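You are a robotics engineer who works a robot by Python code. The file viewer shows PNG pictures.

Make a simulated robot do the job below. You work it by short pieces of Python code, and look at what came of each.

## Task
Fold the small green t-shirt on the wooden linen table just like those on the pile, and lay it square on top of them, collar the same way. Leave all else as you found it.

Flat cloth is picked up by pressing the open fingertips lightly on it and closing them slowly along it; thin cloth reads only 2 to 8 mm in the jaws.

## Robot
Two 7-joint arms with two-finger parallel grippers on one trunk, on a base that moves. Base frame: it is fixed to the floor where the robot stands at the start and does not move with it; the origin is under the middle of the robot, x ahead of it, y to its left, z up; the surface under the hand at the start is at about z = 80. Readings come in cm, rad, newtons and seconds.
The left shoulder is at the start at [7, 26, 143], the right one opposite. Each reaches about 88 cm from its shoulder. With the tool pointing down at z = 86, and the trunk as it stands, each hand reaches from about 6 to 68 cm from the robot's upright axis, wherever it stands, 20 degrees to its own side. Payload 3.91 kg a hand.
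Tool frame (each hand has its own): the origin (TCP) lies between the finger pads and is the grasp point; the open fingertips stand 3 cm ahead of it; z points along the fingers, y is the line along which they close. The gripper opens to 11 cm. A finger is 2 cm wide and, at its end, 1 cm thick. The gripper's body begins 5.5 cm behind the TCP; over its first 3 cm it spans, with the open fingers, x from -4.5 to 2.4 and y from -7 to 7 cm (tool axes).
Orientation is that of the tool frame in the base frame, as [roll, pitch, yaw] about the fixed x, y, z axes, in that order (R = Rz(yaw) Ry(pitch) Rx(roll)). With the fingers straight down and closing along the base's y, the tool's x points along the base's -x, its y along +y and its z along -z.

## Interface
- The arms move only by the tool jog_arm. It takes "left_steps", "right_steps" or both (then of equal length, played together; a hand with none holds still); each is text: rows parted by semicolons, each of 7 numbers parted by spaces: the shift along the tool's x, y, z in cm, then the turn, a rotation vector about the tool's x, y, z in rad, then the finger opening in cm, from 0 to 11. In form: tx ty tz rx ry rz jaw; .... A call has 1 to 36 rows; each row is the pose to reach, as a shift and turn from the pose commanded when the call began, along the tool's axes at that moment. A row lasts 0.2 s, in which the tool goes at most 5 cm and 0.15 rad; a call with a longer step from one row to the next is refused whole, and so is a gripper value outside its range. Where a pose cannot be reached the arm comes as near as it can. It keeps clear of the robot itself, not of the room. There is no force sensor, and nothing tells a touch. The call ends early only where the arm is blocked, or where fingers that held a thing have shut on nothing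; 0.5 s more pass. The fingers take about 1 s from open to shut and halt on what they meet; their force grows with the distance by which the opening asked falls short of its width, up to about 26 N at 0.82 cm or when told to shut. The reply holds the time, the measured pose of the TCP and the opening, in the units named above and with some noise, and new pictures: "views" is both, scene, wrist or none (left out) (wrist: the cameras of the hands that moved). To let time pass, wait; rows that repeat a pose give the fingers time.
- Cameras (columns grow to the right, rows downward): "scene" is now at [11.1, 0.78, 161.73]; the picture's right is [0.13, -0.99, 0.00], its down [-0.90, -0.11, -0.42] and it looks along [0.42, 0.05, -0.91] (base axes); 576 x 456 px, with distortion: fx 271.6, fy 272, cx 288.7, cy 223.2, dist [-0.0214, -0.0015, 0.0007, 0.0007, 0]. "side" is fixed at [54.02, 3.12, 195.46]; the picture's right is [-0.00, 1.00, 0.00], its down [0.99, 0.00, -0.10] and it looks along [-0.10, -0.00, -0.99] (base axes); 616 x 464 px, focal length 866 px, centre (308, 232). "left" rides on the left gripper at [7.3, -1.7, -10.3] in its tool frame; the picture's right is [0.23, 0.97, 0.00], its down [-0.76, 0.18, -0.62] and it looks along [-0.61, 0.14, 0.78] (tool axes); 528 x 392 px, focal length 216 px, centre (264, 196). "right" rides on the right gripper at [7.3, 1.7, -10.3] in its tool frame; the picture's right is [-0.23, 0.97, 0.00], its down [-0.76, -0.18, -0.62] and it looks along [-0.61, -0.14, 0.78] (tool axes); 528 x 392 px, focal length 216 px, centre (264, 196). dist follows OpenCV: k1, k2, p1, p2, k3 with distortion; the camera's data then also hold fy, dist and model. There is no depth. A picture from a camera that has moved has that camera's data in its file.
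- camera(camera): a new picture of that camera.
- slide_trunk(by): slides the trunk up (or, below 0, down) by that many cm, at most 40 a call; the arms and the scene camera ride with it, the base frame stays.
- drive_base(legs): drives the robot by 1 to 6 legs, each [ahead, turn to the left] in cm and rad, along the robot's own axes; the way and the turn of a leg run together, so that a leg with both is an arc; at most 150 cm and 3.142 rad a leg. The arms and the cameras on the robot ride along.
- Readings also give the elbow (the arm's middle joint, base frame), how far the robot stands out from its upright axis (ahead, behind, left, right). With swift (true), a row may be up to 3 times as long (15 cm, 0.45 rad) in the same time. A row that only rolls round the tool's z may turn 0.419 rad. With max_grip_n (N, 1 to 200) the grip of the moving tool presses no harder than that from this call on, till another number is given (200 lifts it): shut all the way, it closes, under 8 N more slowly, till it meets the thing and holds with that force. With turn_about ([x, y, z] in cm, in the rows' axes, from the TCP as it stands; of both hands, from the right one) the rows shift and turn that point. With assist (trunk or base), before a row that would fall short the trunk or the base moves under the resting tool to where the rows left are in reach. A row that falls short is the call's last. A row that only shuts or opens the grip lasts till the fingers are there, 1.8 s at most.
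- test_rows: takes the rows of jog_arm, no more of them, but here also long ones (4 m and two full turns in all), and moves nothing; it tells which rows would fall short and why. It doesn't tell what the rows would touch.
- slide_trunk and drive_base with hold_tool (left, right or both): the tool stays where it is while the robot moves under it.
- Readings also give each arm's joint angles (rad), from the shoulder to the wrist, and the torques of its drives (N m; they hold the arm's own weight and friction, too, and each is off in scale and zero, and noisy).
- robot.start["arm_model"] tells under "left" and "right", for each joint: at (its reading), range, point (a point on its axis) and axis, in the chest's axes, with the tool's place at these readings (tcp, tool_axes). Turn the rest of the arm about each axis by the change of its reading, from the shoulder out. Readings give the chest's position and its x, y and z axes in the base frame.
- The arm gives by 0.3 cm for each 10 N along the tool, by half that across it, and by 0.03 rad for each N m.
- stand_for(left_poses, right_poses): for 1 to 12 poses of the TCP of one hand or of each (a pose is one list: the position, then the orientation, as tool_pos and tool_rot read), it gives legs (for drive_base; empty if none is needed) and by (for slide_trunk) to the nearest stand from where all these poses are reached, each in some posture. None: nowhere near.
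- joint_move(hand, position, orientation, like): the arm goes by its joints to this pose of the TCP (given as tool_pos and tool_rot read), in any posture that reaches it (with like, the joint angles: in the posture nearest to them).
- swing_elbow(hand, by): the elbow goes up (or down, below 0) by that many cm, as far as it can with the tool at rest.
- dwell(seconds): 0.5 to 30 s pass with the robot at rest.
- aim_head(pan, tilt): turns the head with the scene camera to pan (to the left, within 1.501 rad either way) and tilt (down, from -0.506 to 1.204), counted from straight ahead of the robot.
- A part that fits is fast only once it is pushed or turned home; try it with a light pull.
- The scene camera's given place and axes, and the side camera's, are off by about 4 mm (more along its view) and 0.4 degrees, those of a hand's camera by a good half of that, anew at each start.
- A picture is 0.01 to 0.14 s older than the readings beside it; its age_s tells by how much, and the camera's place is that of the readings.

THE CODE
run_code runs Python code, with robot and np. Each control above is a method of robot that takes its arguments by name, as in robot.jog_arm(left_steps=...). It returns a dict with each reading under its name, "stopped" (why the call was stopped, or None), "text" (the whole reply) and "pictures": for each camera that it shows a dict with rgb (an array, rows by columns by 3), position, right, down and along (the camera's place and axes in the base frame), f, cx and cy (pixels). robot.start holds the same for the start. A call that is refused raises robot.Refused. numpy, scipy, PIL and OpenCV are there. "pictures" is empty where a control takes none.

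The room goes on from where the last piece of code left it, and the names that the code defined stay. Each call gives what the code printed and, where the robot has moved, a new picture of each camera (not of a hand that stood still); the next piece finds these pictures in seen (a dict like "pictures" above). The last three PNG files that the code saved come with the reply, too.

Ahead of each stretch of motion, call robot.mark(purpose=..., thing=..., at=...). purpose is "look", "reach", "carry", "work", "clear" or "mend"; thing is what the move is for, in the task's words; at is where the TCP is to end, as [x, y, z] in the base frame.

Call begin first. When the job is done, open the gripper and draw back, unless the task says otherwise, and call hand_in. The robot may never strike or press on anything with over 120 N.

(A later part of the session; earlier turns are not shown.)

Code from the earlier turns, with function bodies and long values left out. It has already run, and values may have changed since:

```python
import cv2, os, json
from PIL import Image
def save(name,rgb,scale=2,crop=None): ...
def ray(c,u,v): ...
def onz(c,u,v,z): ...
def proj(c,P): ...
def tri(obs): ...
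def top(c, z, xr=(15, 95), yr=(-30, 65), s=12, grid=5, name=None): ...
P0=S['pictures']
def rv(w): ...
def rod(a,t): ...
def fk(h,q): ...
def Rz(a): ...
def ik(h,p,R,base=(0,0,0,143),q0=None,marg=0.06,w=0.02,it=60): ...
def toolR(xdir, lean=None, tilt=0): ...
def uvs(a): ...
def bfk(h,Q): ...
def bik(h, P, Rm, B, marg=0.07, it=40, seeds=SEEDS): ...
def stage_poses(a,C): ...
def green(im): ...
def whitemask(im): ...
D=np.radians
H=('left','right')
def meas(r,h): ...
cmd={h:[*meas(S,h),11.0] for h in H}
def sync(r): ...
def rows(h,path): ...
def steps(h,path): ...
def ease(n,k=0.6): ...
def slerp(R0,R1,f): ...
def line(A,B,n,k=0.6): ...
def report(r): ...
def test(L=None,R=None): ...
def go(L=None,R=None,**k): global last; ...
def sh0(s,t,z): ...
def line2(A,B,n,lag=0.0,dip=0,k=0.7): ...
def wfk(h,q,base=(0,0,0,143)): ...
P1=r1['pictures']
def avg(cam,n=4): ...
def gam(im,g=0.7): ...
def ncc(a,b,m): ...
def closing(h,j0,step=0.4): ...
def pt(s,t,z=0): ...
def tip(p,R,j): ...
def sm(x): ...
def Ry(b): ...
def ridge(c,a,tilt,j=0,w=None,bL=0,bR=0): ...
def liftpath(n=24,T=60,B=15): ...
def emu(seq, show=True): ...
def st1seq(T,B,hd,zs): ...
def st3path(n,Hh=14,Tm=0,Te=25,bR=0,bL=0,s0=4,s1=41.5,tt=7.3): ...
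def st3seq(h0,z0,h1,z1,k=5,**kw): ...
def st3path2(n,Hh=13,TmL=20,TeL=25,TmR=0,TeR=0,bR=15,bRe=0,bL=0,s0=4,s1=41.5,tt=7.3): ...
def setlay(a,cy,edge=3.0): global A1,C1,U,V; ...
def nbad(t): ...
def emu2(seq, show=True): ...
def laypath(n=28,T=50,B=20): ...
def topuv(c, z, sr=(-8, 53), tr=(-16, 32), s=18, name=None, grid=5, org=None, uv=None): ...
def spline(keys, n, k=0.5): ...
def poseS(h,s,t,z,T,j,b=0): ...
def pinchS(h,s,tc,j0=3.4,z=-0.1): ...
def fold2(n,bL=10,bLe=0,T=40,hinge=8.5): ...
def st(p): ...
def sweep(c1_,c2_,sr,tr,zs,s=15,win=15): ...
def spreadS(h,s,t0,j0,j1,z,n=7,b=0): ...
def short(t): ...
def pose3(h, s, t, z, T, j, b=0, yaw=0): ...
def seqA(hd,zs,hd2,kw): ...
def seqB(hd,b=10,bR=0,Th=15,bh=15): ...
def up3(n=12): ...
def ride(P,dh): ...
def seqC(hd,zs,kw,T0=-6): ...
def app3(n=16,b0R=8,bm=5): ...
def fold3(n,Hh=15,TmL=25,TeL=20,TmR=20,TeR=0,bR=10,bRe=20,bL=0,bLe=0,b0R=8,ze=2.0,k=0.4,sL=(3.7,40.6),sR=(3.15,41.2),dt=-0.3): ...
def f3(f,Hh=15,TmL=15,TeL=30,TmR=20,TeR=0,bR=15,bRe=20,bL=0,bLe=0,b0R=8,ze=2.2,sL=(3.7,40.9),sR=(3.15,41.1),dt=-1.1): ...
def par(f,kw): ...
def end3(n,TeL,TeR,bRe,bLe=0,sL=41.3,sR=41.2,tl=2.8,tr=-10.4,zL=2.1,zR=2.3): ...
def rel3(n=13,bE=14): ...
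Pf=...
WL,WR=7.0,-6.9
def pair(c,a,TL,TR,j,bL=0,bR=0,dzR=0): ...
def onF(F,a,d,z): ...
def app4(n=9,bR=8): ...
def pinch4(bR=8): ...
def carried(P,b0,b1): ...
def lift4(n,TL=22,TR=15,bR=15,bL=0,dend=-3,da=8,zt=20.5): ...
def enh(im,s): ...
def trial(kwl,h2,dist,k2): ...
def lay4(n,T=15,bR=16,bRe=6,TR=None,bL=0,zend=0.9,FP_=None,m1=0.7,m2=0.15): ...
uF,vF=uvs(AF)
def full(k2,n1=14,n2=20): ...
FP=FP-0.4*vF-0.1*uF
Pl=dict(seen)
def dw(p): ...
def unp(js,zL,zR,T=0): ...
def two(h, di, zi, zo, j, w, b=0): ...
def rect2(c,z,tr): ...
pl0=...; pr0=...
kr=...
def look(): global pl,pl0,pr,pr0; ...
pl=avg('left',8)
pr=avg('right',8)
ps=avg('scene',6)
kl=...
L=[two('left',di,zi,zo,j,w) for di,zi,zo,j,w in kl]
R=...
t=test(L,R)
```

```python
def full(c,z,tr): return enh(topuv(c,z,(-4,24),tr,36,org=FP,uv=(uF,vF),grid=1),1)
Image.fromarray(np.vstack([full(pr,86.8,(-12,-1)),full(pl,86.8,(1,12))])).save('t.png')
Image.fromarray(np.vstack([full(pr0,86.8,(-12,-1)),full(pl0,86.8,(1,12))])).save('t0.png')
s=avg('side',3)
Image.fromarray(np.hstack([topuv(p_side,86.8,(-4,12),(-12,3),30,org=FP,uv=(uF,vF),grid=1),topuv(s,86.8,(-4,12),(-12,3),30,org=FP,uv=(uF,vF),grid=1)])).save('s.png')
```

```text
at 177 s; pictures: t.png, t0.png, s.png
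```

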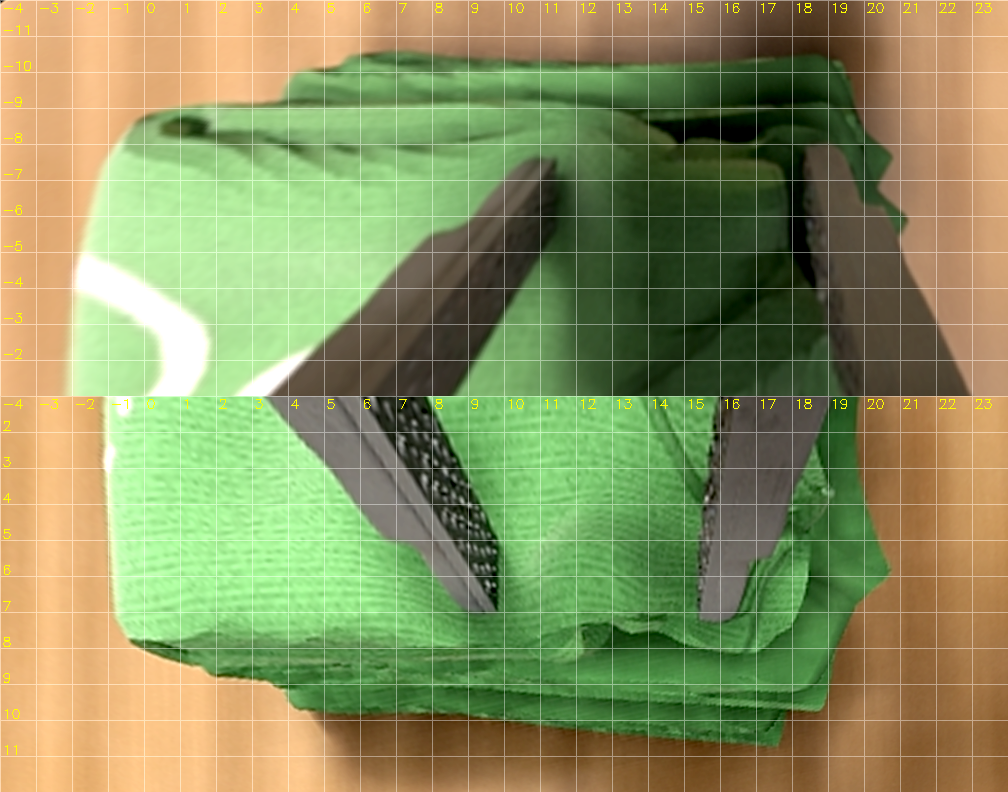

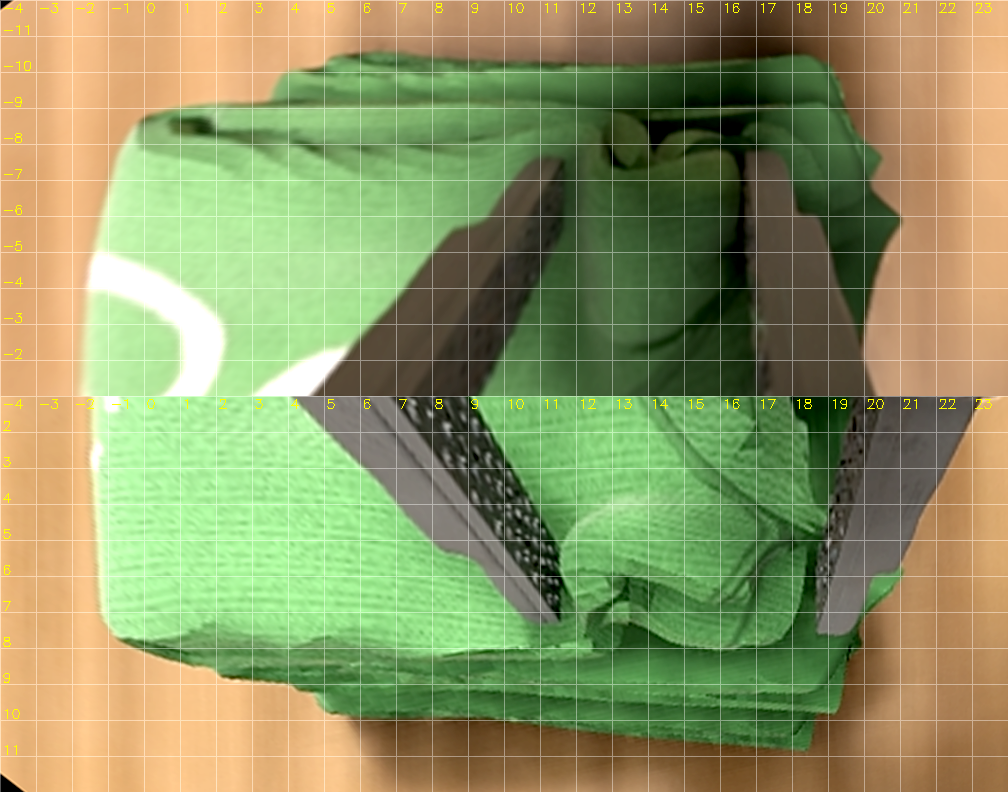

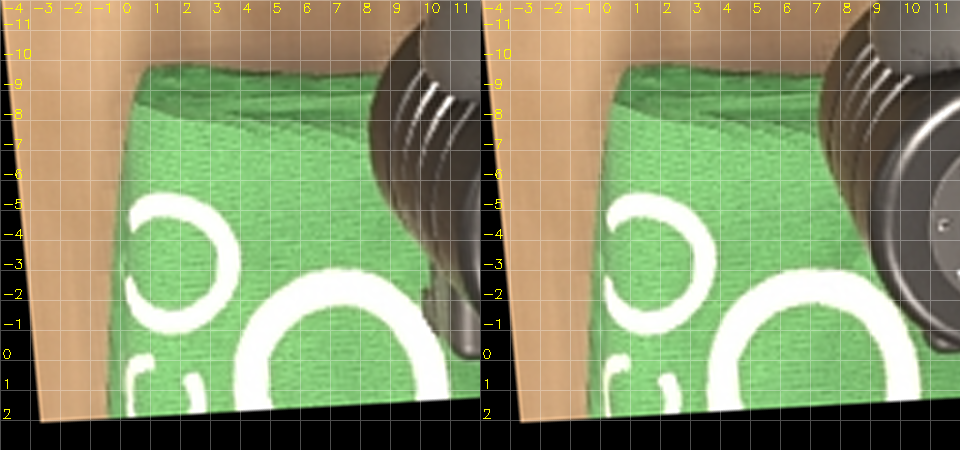

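```python
L=[two('left',10.0,87.1-0.02*i,86.75-0.03*i,5.3+0.35*i,6.8) for i in range(1,7)]
t=test(L,None)
if 'every row' in t['text']:
    robot.mark(purpose='work',thing='green t-shirt: spread the pinch flat on the pile',at=list(map(float,np.round(L[-1][0],1))))
    r=go(L,None,views='none'); look()
```

```text
[array([0.17, 0.  ])]
every row is in reach
stopped: None t 178.9 chest [11.59, 6.01, 142.79] base [11.5, 6.07, 0.481]
left [55.42 46.98 90.23] off [ 0.03 -0.14  0.44] rot off 0.011 gap 7.4 q [ 0.47 -0.14 -0.21  1.13  0.54 -1.56 -2.44] tau [ 9.64 -3.98  1.56  6.36  0.17 -0.38  0.27] elb [26.0, 36.4, 110.9]
right [52.59 33.41 89.86] off [-0.09 -0.09  0.24] rot off 0.006 gap 6.63 q [ 0.6  -0.22 -0.68  0.94 -1.02 -1.4   0.7 ] tau [16.22 -7.6   1.44  4.39 -0.21  0.03 -0.1 ] elb [45.3, 5.7, 114.1]
at 179 s; pictures: scene, left, side, l.png, r.png, t.png
```

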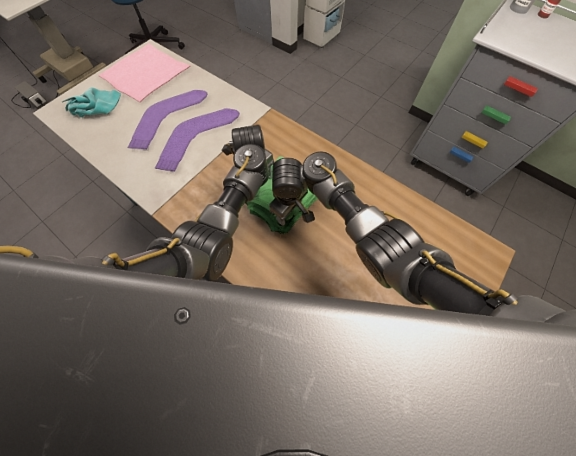

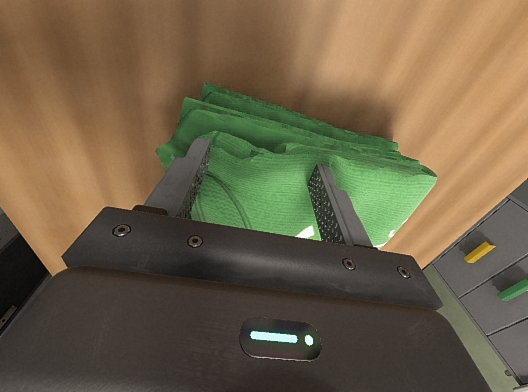

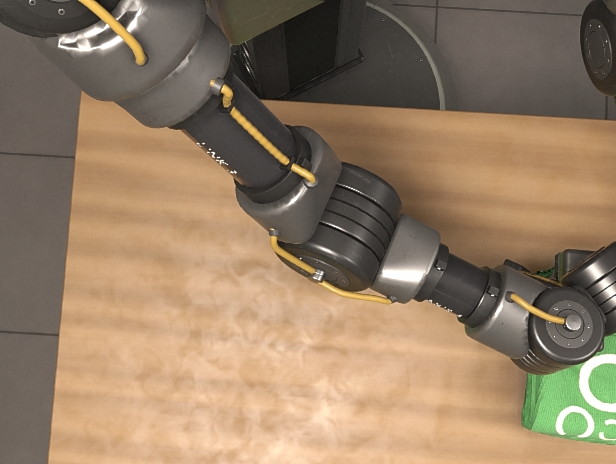

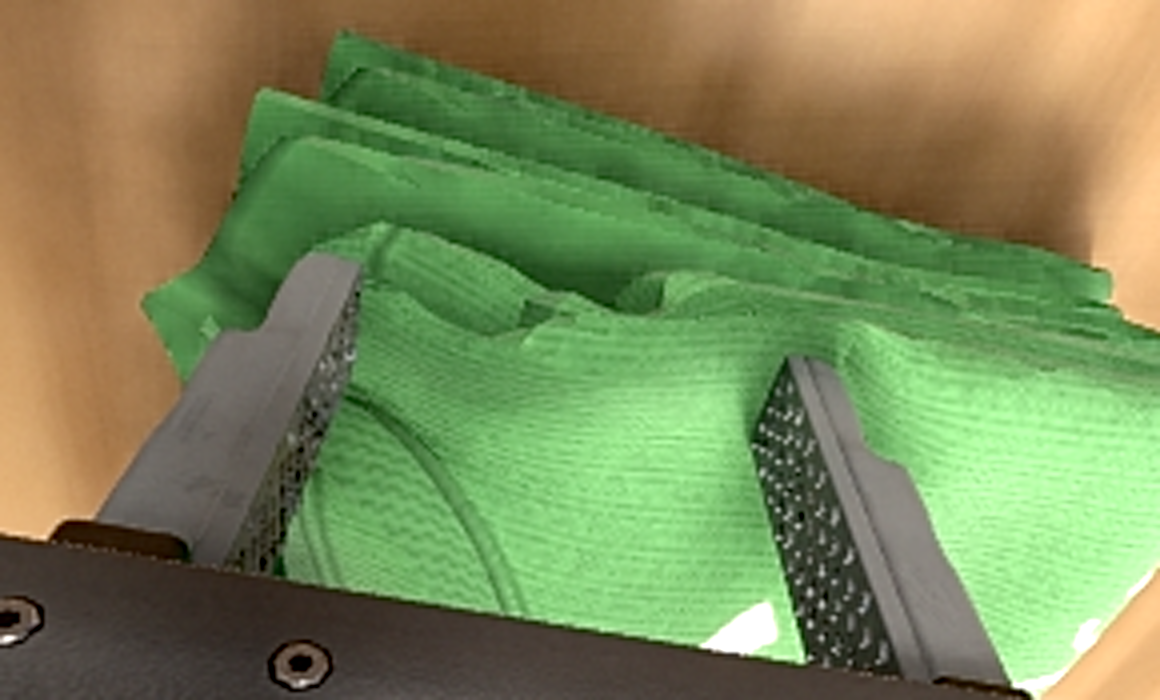

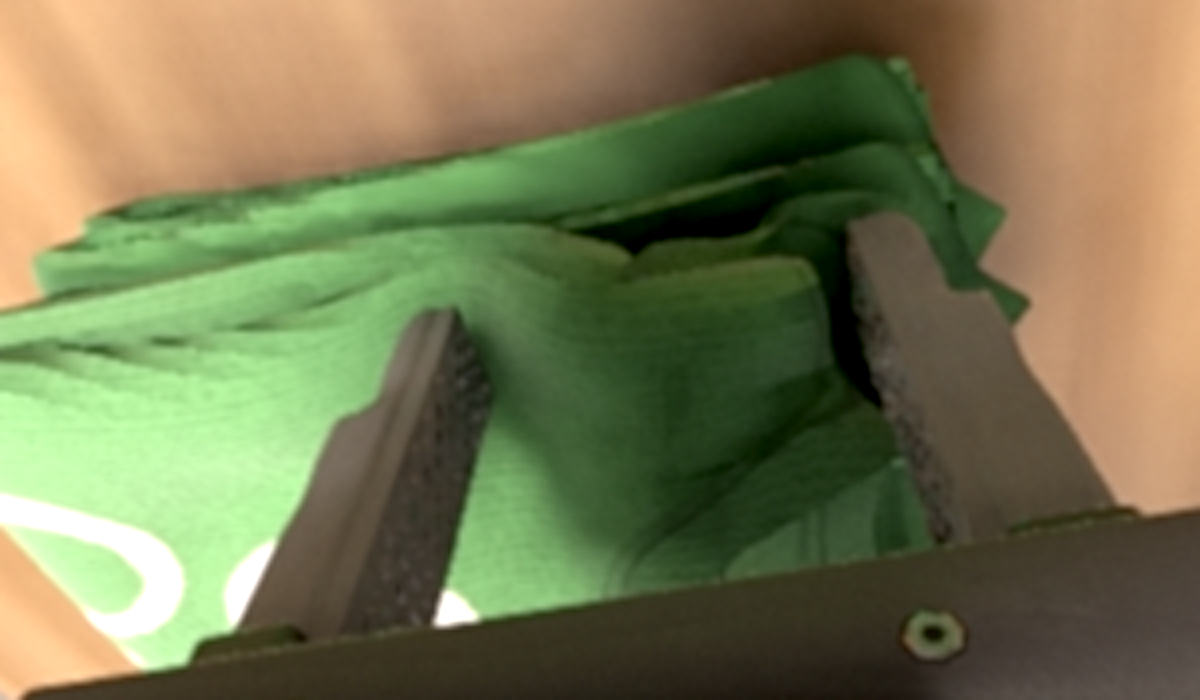

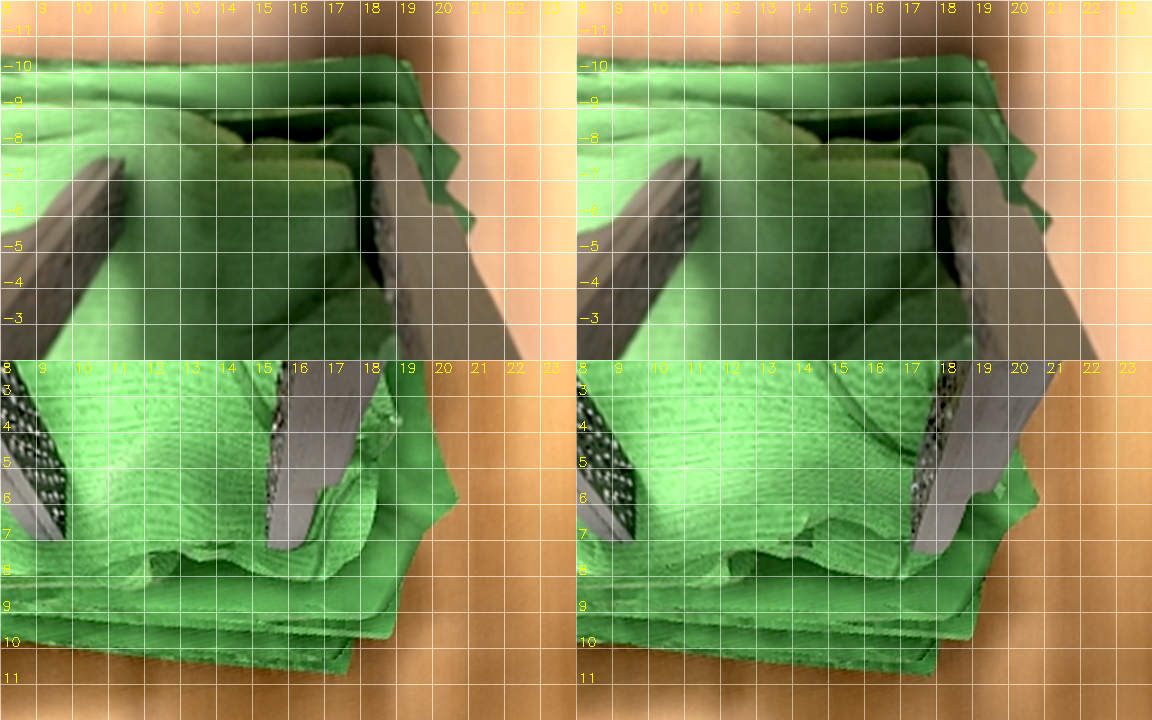

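```python
def hp(h,d,z,w,T,j,b=0):
    c=FP+d*uF+w*vF; c[2]=z
    return tip(c,toolR(vF if h=='left' else -vF,uF,D(T))@Ry(-D(b)),j)
for h in H:
    p,R_,j=cmd[h]; tp=p+3*R_[:,2]; q=tp-FP; print(h,q@uF,q@vF,tp[2],np.degrees(np.arcsin(-R_[:,2]@uF)),j)
kL=spline([[0,13.7,86.8,6.8,2.9,7.4,0],[1,13.7,88.8,6.8,4,7.4,0],[2,14.3,92,8.2,8,7.8,0],[3,16,95,12,12,8.2,0]],7)
kR=spline([[0,15.06,86.6,-6.9,4.7,6.65,2],[1,15.06,88.6,-6.9,6,6.65,4],[2,15.6,92,-8.2,9,7.3,7],[3,17,95,-12,12,8.2,10]],7)
L=[hp('left',*k) for k in kL]; R=[hp('right',*k) for k in kR]
t=test(L,R)
```

```text
left 13.695257057613341 6.799999999999995 86.7927160493827 2.9013965906267063 7.3999999999999995
right 15.063902764206006 -6.8999999999999995 86.62857142857143 4.679558099106429 6.65
[array([2.25, 0.04]), array([2.25, 0.04])]
every row is in reach
at 179 s; pictures: scene, side
```

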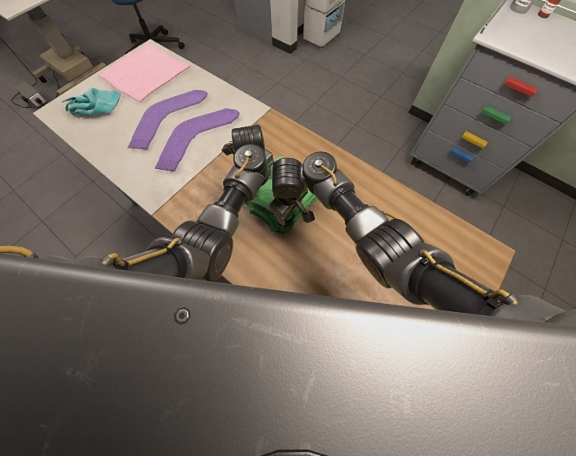

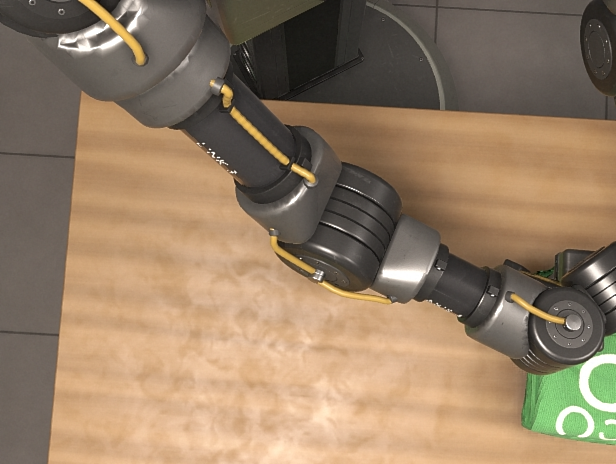

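```python
robot.mark(purpose='clear',thing='green t-shirt on the pile',at=list(map(float,np.round(L[-1][0],1))))
r=go(L,R,views='none')
pl0,pr0=pl,pr
pl=avg('left',5);pr=avg('right',5)
Image.fromarray(enh(pl['rgb'][90:270,140:410],4)).save('l.png')
Image.fromarray(enh(pr['rgb'][90:270,120:400],4)).save('r.png')
Image.fromarray(np.vstack([full(pr,87.3,(-12,0)),full(pl,87.3,(0,12))])).save('t.png')
```

```text
stopped: None t 182.8 chest [11.64, 6.09, 142.71] base [11.5, 6.07, 0.481]
left [52.98 52.47 98.03] off [-0.12 -0.08  0.1 ] rot off 0.003 gap 8.18 q [ 0.42 -0.05 -0.11  1.49  0.53 -1.75 -2.54] tau [12.56 -1.52  1.59  8.65  0.08  0.14  0.37] elb [23.1, 38.8, 109.6]
right [49.74 28.06 97.96] off [-0.15 -0.16  0.07] rot off 0.004 gap 8.19 q [ 1.31 -0.07 -1.94  1.63 -1.24 -0.56  2.25] tau [21.43 -2.27  8.75  0.87 -0.24 -0.25 -0.18] elb [59.2, 7.8, 131.8]
at 183 s; pictures: scene, right, left, side, l.png, r.png, t.png
```

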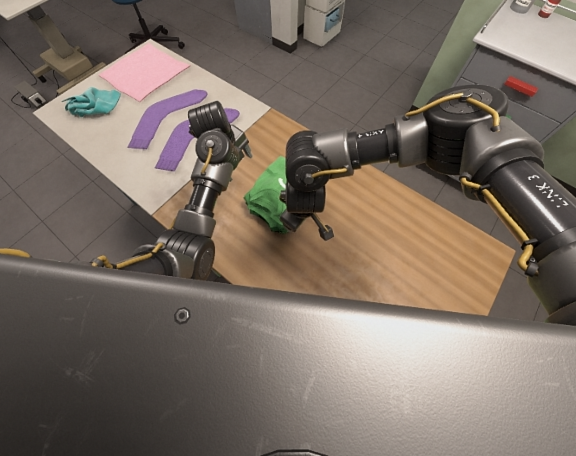

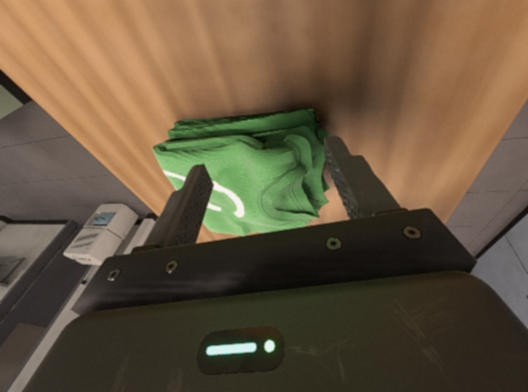

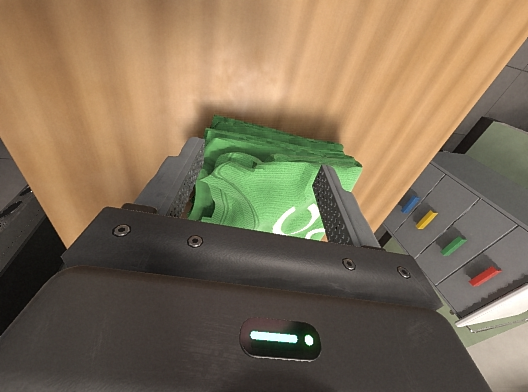

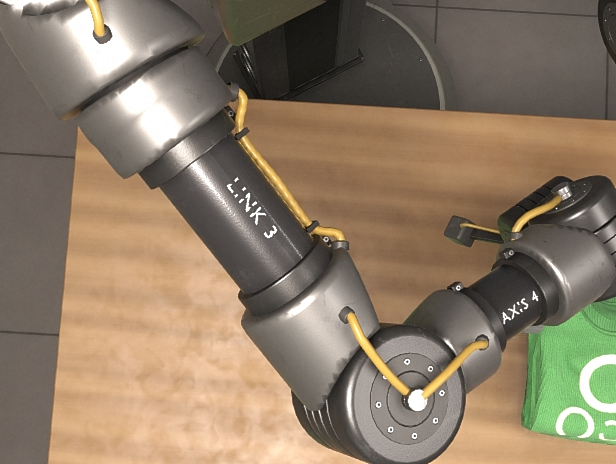

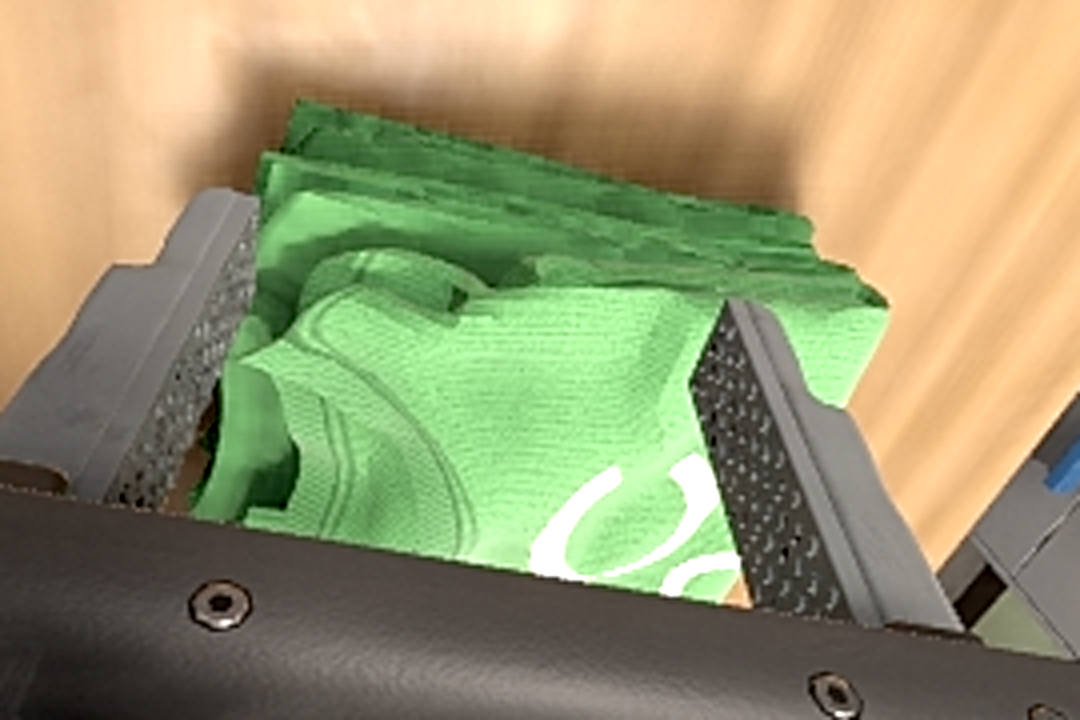

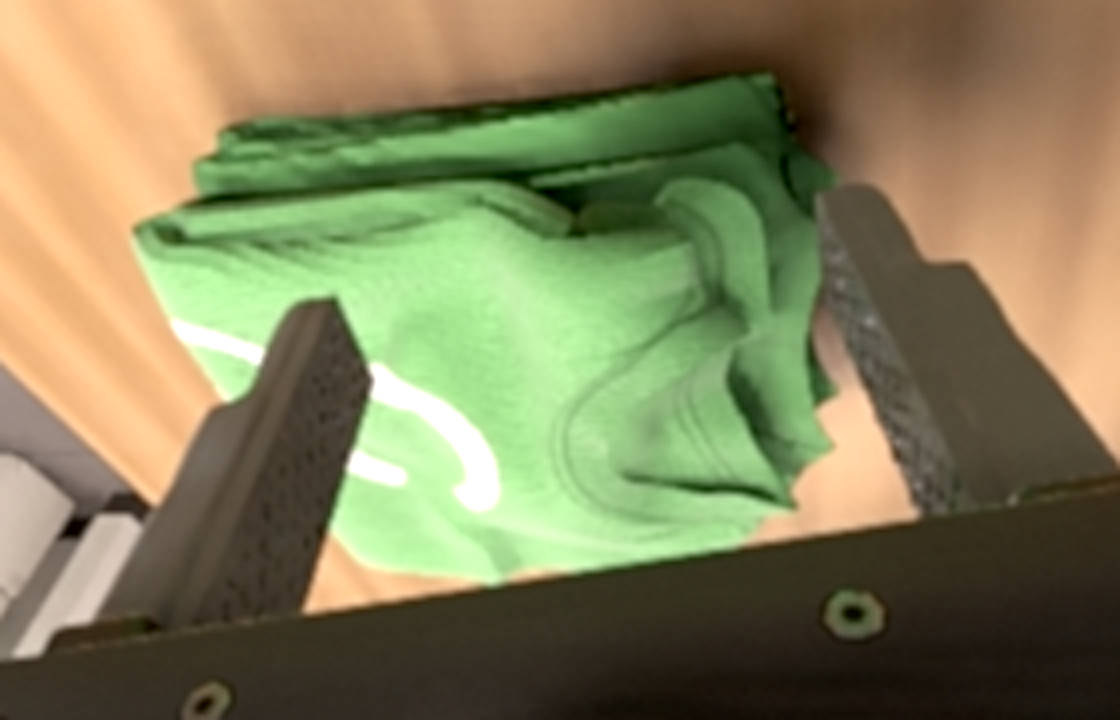

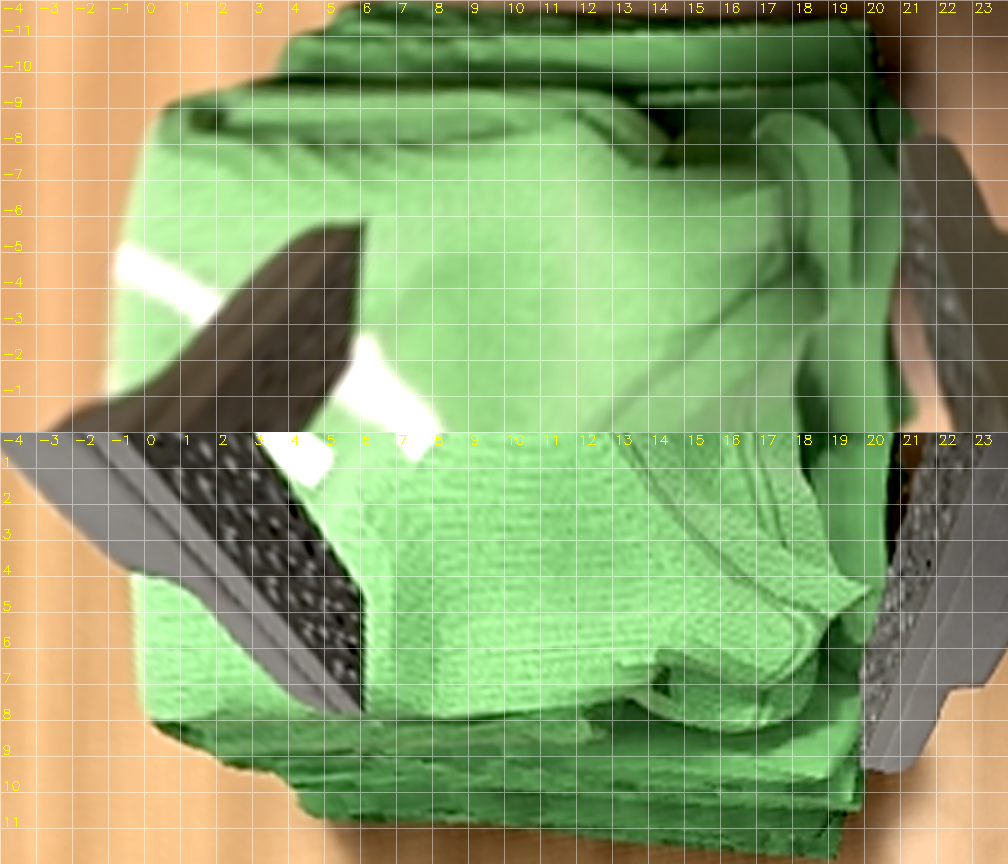

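```python
s=avg('side',5); sc=avg('scene',8)
def dw(P): q=np.array(P)-FP; return np.round([q@uF,q@vF,P[2]],2)
ims=[]
for z in (87,88,89):
    row=[enh(topuv(c,z,(-3,23),(-12,12),14,org=FP,uv=(uF,vF),grid=2),1) for c in (pl,pr,s,sc)]
    ims.append(np.hstack(row))
Image.fromarray(np.vstack(ims)).save('t.png')
Image.fromarray(enh(sc['rgb'][145:245,230:330],9)).save('s.png')
```

```text
at 183 s; pictures: t.png, s.png
```

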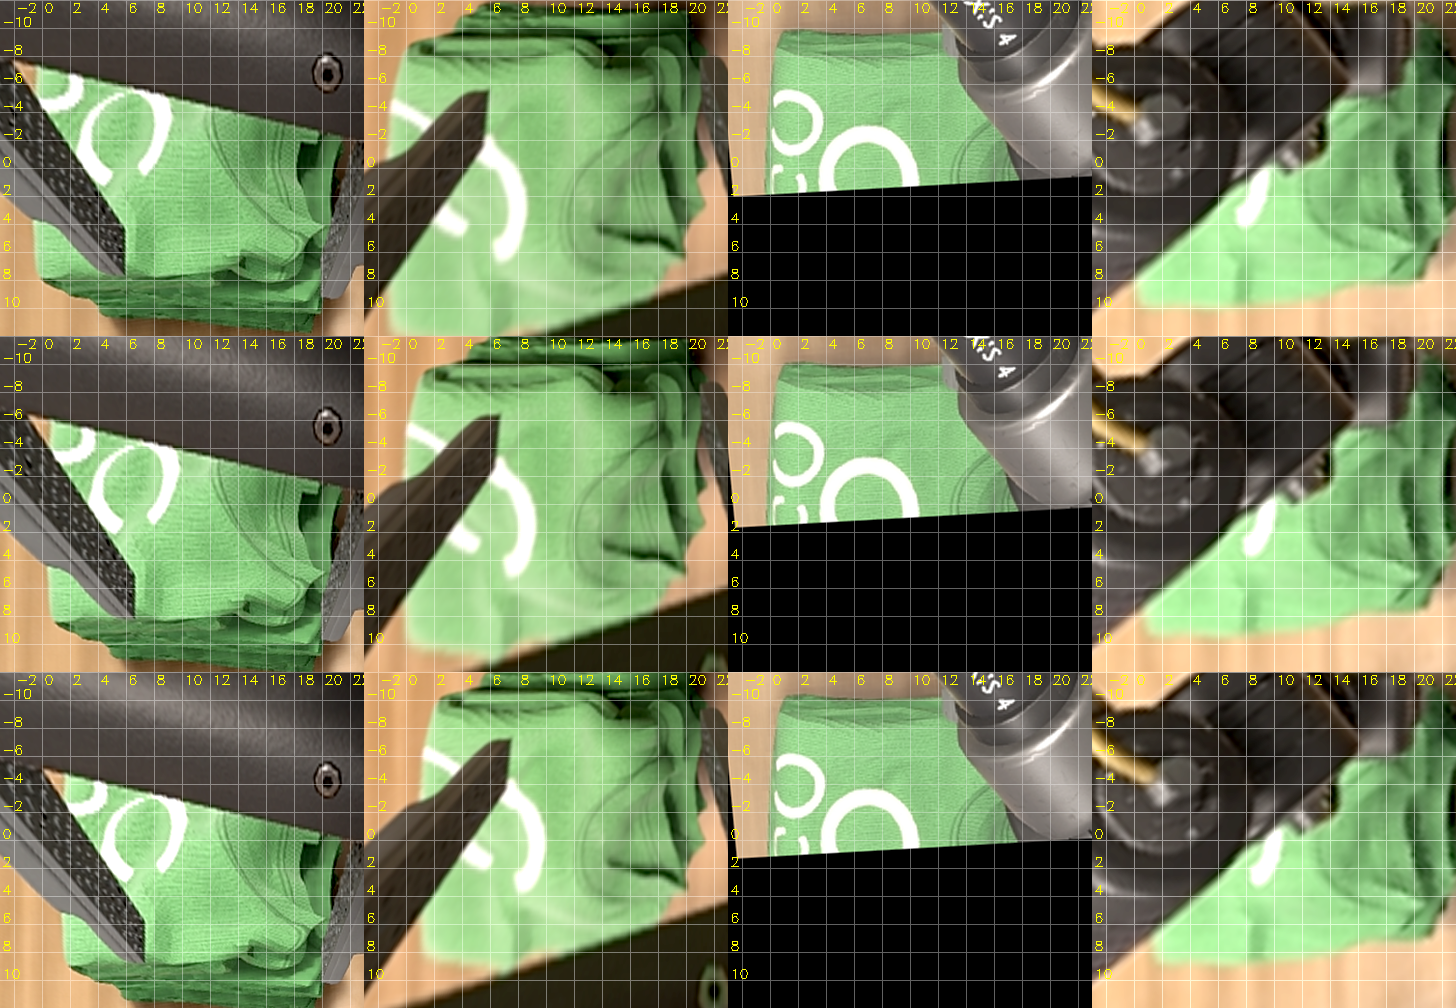

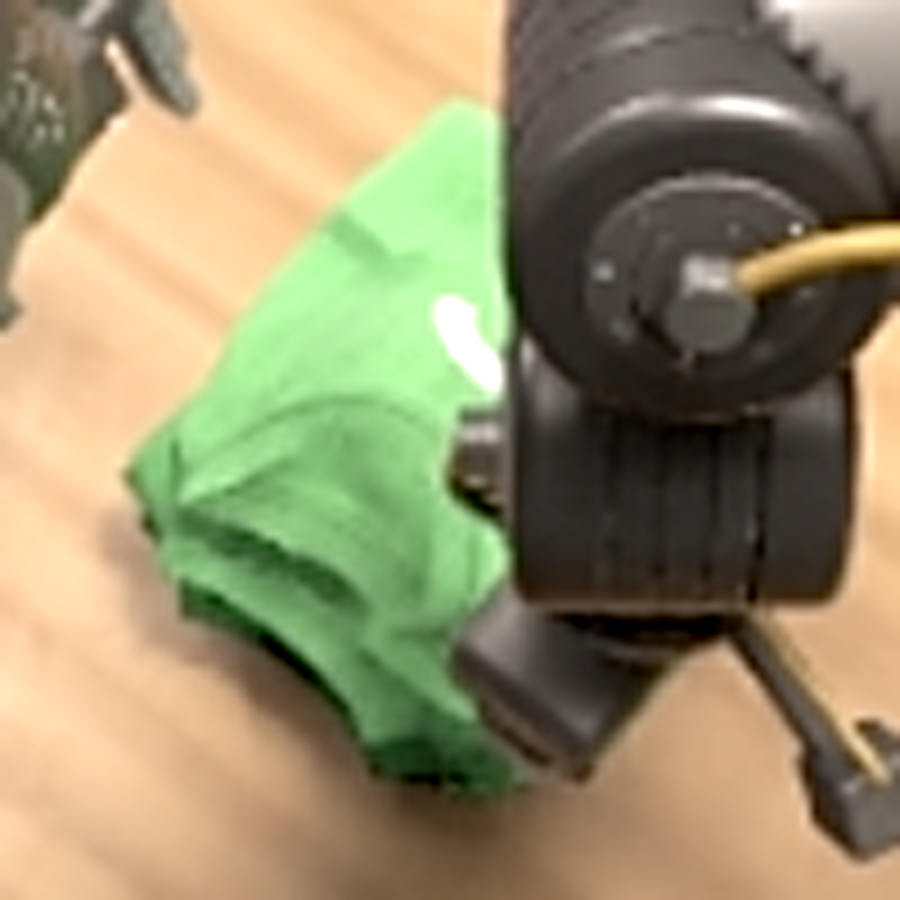

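```python
def Lp(x,y): return (pl,140+x/4-0.375,90+y/4-0.375)
def Rp(x,y): return (pr,120+x/4-0.375,90+y/4-0.375)
def Sp(x,y): return (sc,230+x/9-0.44,145+y/9-0.44)
for n,o in {'left collar tip':[Lp(243,362),Rp(795,505)],'ring end near collar':[Lp(614,472),Rp(478,500)],'ring end far':[Lp(688,460),Rp(398,476)],'left collar tip w scene':[Lp(243,362),Rp(795,505),Sp(180,500)],'ring end w scene':[Lp(614,472),Rp(478,500),Sp(450,305)]}.items():
    X,e=tri(o); print(n,dw(X),e)
# dense: plane sweep on the seam's dark lines and the print
def g(c,z): 
    im=topuv(c,z,(-2,22),(-10,10),20,org=FP,uv=(uF,vF),grid=0).astype(np.float32)[...,1]
    return (im-cv2.GaussianBlur(im,(0,0),8))/cv2.GaussianBlur(im,(0,0),8)
zs=np.arange(86,91.01,0.1)
def ncc(a,b,sg=22):
    B=lambda x:cv2.GaussianBlur(x,(0,0),sg); a=cv2.GaussianBlur(a,(0,0),2); b=cv2.GaussianBlur(b,(0,0),2)
    return B(a*b)/np.sqrt(B(a*a)*B(b*b)+1e-12)
for nm,(c1,c2) in {'L-R':(pl,pr),'L-side':(pl,s),'R-side':(pr,s)}.items():
    C=np.array([ncc(g(c1,z),g(c2,z)) for z in zs]); zb=zs[np.nanargmax(np.nan_to_num(C),0)]; cb=np.nanmax(np.nan_to_num(C),0)
    print(nm,'d=',list(range(2,20,2)))
    for w in range(-8,9,2): print('%3d'%w,' '.join('%5.1f'%zb[(w+10)*20,(d+2)*20] if cb[(w+10)*20,(d+2)*20]>0.65 else '   . ' for d in range(2,20,2)))
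```

```text
left collar tip [20.02  4.76 87.95] [0.05, 0.05]
ring end near collar [ 8.78  2.47 89.42] [0.02, 0.02]
ring end far [ 5.49  2.16 88.47] [0.12, 0.12]
left collar tip w scene [20.12  4.94 87.97] [0.14, 0.2, 0.27]
ring end w scene [ 8.84  2.52 89.43] [0.07, 0.06, 0.12]
L-R d= [2, 4, 6, 8, 10, 12, 14, 16, 18]
 -8    .     .     .     .     .     .     .     .     . 
 -6    .     .     .     .     .     .     .     .     . 
 -4    .     .     .     .     .     .     .     .     . 
 -2    .     .     .     .     .     .     .     .     . 
  0    .     .     .     .     .     .     .   90.5    . 
  2    .     .     .     .     .     .     .     .     . 
  4    .     .     .     .     .     .     .     .     . 
  6    .     .     .     .     .     .     .     .     . 
  8    .     .     .     .     .     .     .     .     . 
code90:9: RuntimeWarning: invalid value encountered in divide
  return (im-cv2.GaussianBlur(im,(0,0),8))/cv2.GaussianBlur(im,(0,0),8)
L-side d= [2, 4, 6, 8, 10, 12, 14, 16, 18]
 -8    .     .     .     .     .     .     .     .     . 
 -6    .     .     .     .     .     .     .     .     . 
 -4    .     .     .     .     .     .     .     .     . 
 -2    .     .     .     .     .     .     .     .     . 
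  0    .     .     .     .     .     .     .     .     . 
  2    .     .     .     .     .     .     .     .     . 
  4    .     .     .     .     .     .     .     .     . 
  6    .     .     .     .     .     .     .     .     . 
  8    .     .     .     .     .     .     .     .     . 
R-side d= [2, 4, 6, 8, 10, 12, 14, 16, 18]
 -8    .     .     .     .     .     .     .     .     . 
 -6    .     .     .     .     .     .     .     .     . 
 -4    .     .     .     .     .     .     .     .     . 
 -2    .     .     .     .     .     .     .     .     . 
  0    .     .     .     .     .     .     .     .     . 
  2    .     .     .     .     .     .     .     .     . 
  4    .     .     .     .     .     .     .     .     . 
  6    .     .     .     .     .     .     .     .     . 
  8    .     .     .     .     .     .     .     .     .
at 183 s; pictures: none, as the robot has not moved
```

```python
a=[enh(Pf['left']['rgb'],1.3),enh(Pf['right']['rgb'],1.3)]
b=[enh(Pl['left']['rgb'],1.3),enh(Pl['right']['rgb'],1.3)]
Image.fromarray(np.vstack([np.hstack(a),np.hstack(b)])).save('a.png')
row=[enh(topuv(c,z,(-3,24),(-12,12),18,org=FP,uv=(uF,vF),grid=2),1) for c,z in ((P0['side'],85.8),(P1['left'],85.8),(s,88.5))]
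Image.fromarray(np.hstack(row)).save('b.png')
Image.fromarray(enh(Pf['side']['rgb'],2)).save('c.png')
```

```text
at 183 s; pictures: a.png, b.png, c.png
```

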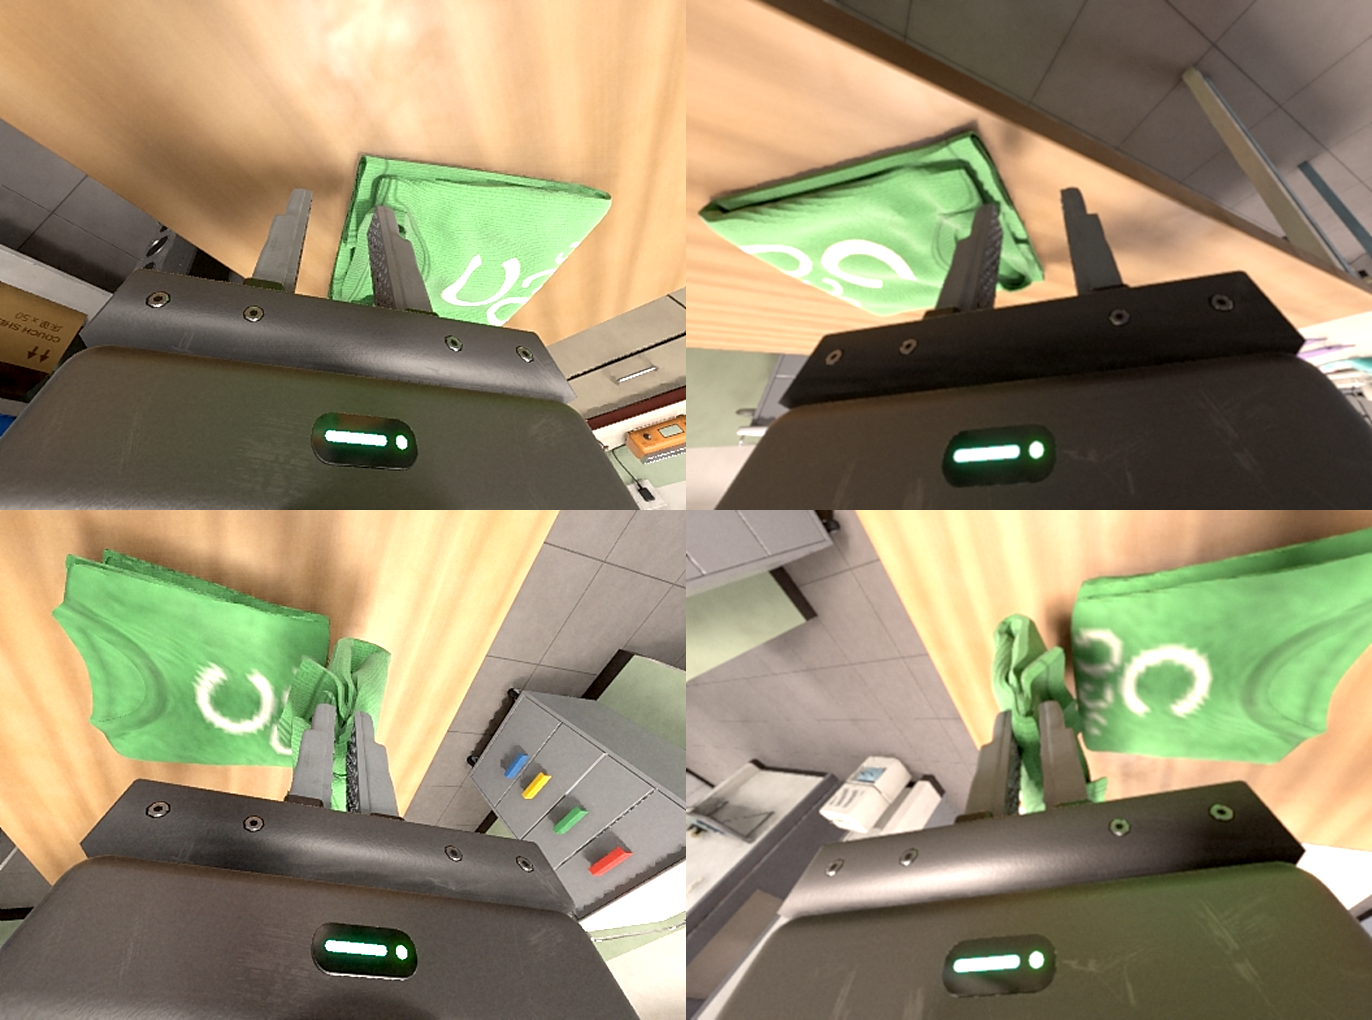

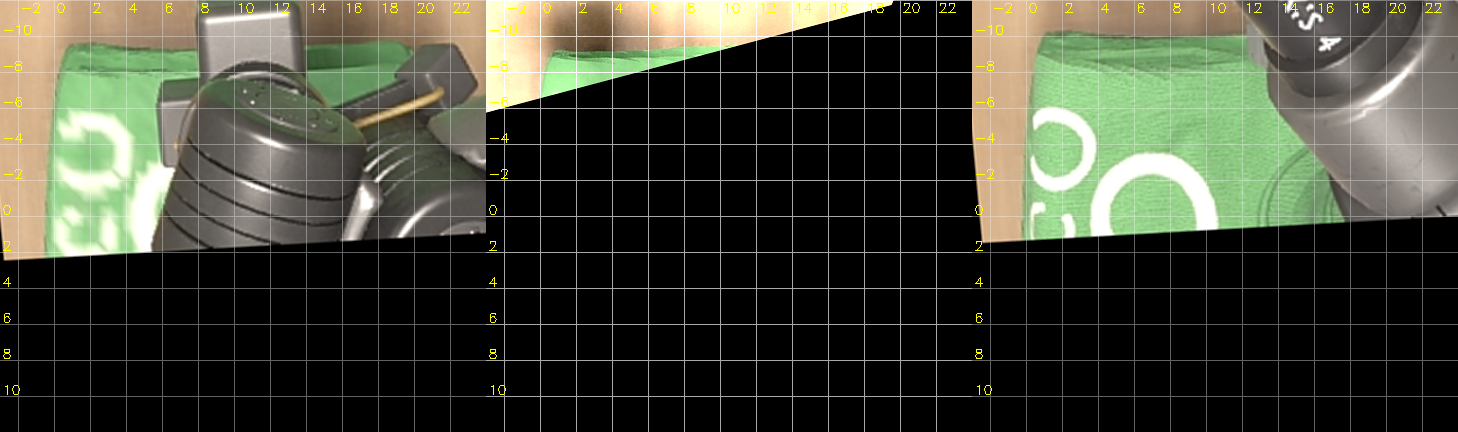

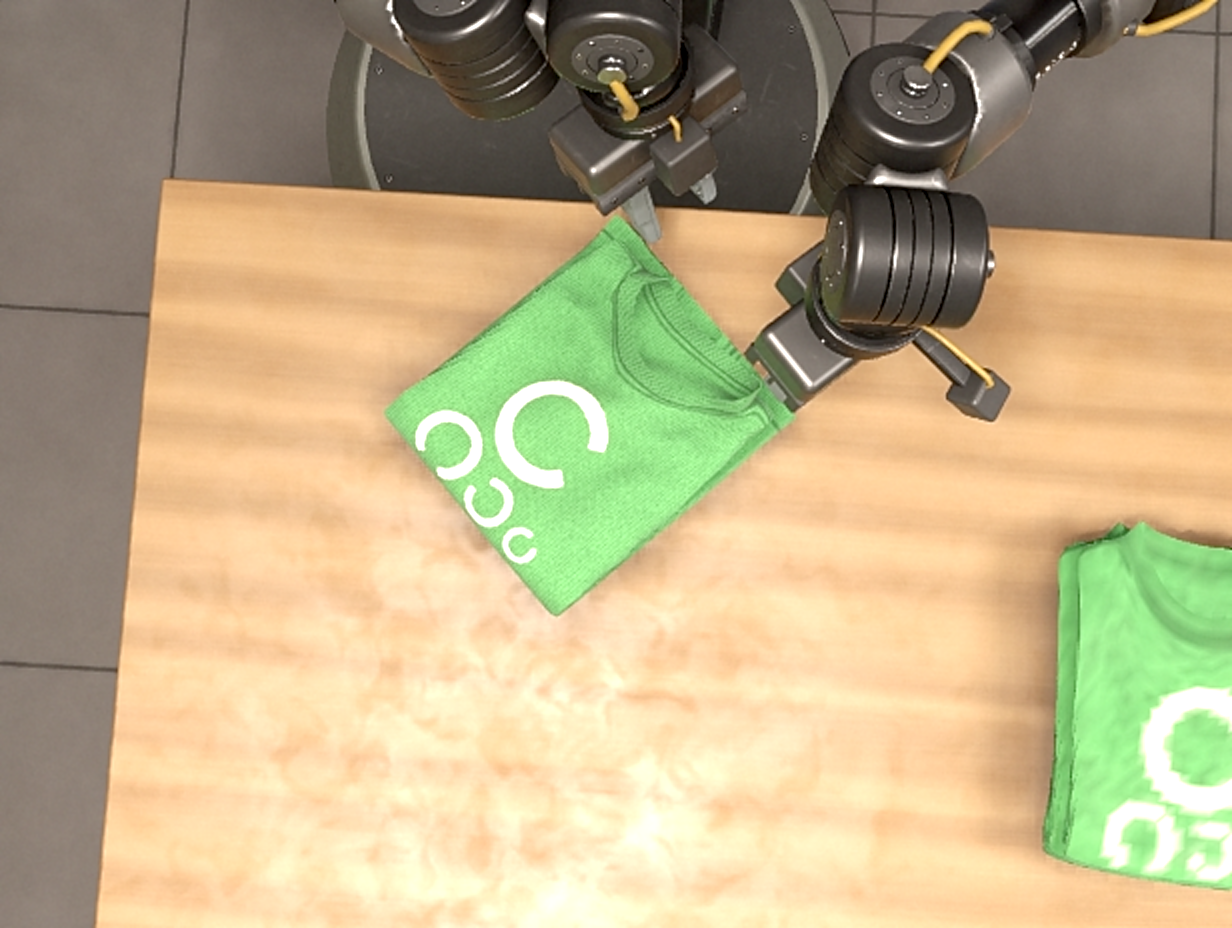

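```python
def ringmask(c,z,org,uv,sr,tr):
    im=topuv(c,z,sr,tr,16,org=org,uv=uv,grid=0).astype(np.float32)
    return np.clip((im[...,2]/ (im[...,1]+1)-0.7)/0.2,0,1)*(im[...,1]>120)
Image.fromarray(np.hstack([enh(Pf['left']['rgb'][170:270,320:440],5),enh(Pf['right']['rgb'][160:260,80:200],5)])).save('a.png')
```

```text
at 183 s; pictures: a.png
```

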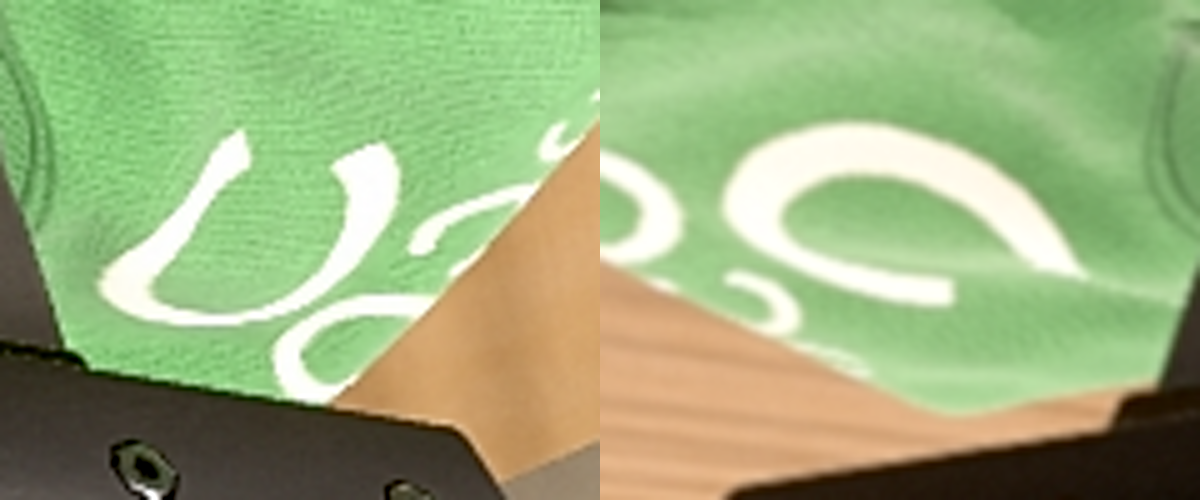

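```python
A=lambda x,y:(Pf['left'],320+x/5-.4,170+y/5-.4); B=lambda x,y:(Pf['right'],80+(x-600)/5-.4,160+y/5-.4); C_=lambda x,y:(Pf['side'],x/2-.25,y/2-.25)
print(tri([A(355,155),B(953,292)]),tri([A(355,155),B(953,292),C_(562,479)]))
print(tri([A(245,148),C_(597,451)]))
print(tri([A(125,285),B(905,152),C_(570,390)]))
```

```text
(array([43.07, -0.53, 82.44]), [0.13, 0.13]) (array([43.25, -0.53, 82.37]), [0.23, 0.12, 0.19])
(array([41.38,  1.78, 82.28]), [0.19, 0.19])
(array([37.38, -0.79, 82.18]), [0.16, 0.9, 0.82])
at 183 s; pictures: none, as the robot has not moved
```

```python
Ls=[(300,345),(340,368),(380,393),(420,430),(450,470),(468,505)]
Rs=np.array([(556,445),(570,485),(610,512),(660,524),(720,520),(775,510)],float)
tt=np.linspace(0,len(Rs)-1,200); Rd=np.stack([np.interp(tt,np.arange(len(Rs)),Rs[:,i]) for i in (0,1)],1)
for p in Ls:
    res=[tri([Lp(*p),Rp(*q)]) for q in Rd]; i=np.argmin([x[1][0] for x in res]); print(p,dw(res[i][0]),res[i][1])
# right half of the seam: right camera against the side camera
Image.fromarray(np.hstack([enh(s['rgb'][290:450,510:616],6),cv2.resize(enh(pr['rgb'][110:250,190:340],6),(1028,960))])).save('a.png')
# the pile's own top in the middle, from the earlier pictures
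PA=lambda x,y:(Pl['left'],x/1.3,(y-510)/1.3); PB=lambda x,y:(Pl['right'],(x-686)/1.3,(y-510)/1.3)
for o in ([PA(217,668),PB(1190,708)],[PA(258,678),PB(1150,710)]):
    X,e=tri(o); print('pile ring end',dw(X),e)
```

```text
(300, 345) [18.62  5.4  87.88] [0.01, 0.01]
(340, 368) [17.52  5.07 88.37] [0.0, 0.0]
(380, 393) [16.41  4.62 88.82] [0.0, 0.0]
(420, 430) [15.2   3.84 89.41] [0.01, 0.01]
(450, 470) [14.18  2.71 89.82] [0.01, 0.01]
(468, 505) [13.42  1.5  90.03] [0.01, 0.01]
pile ring end [ 9.95  2.56 85.34] [0.45, 0.45]
pile ring end [ 6.34  2.44 85.89] [0.53, 0.53]
at 183 s; pictures: a.png
```

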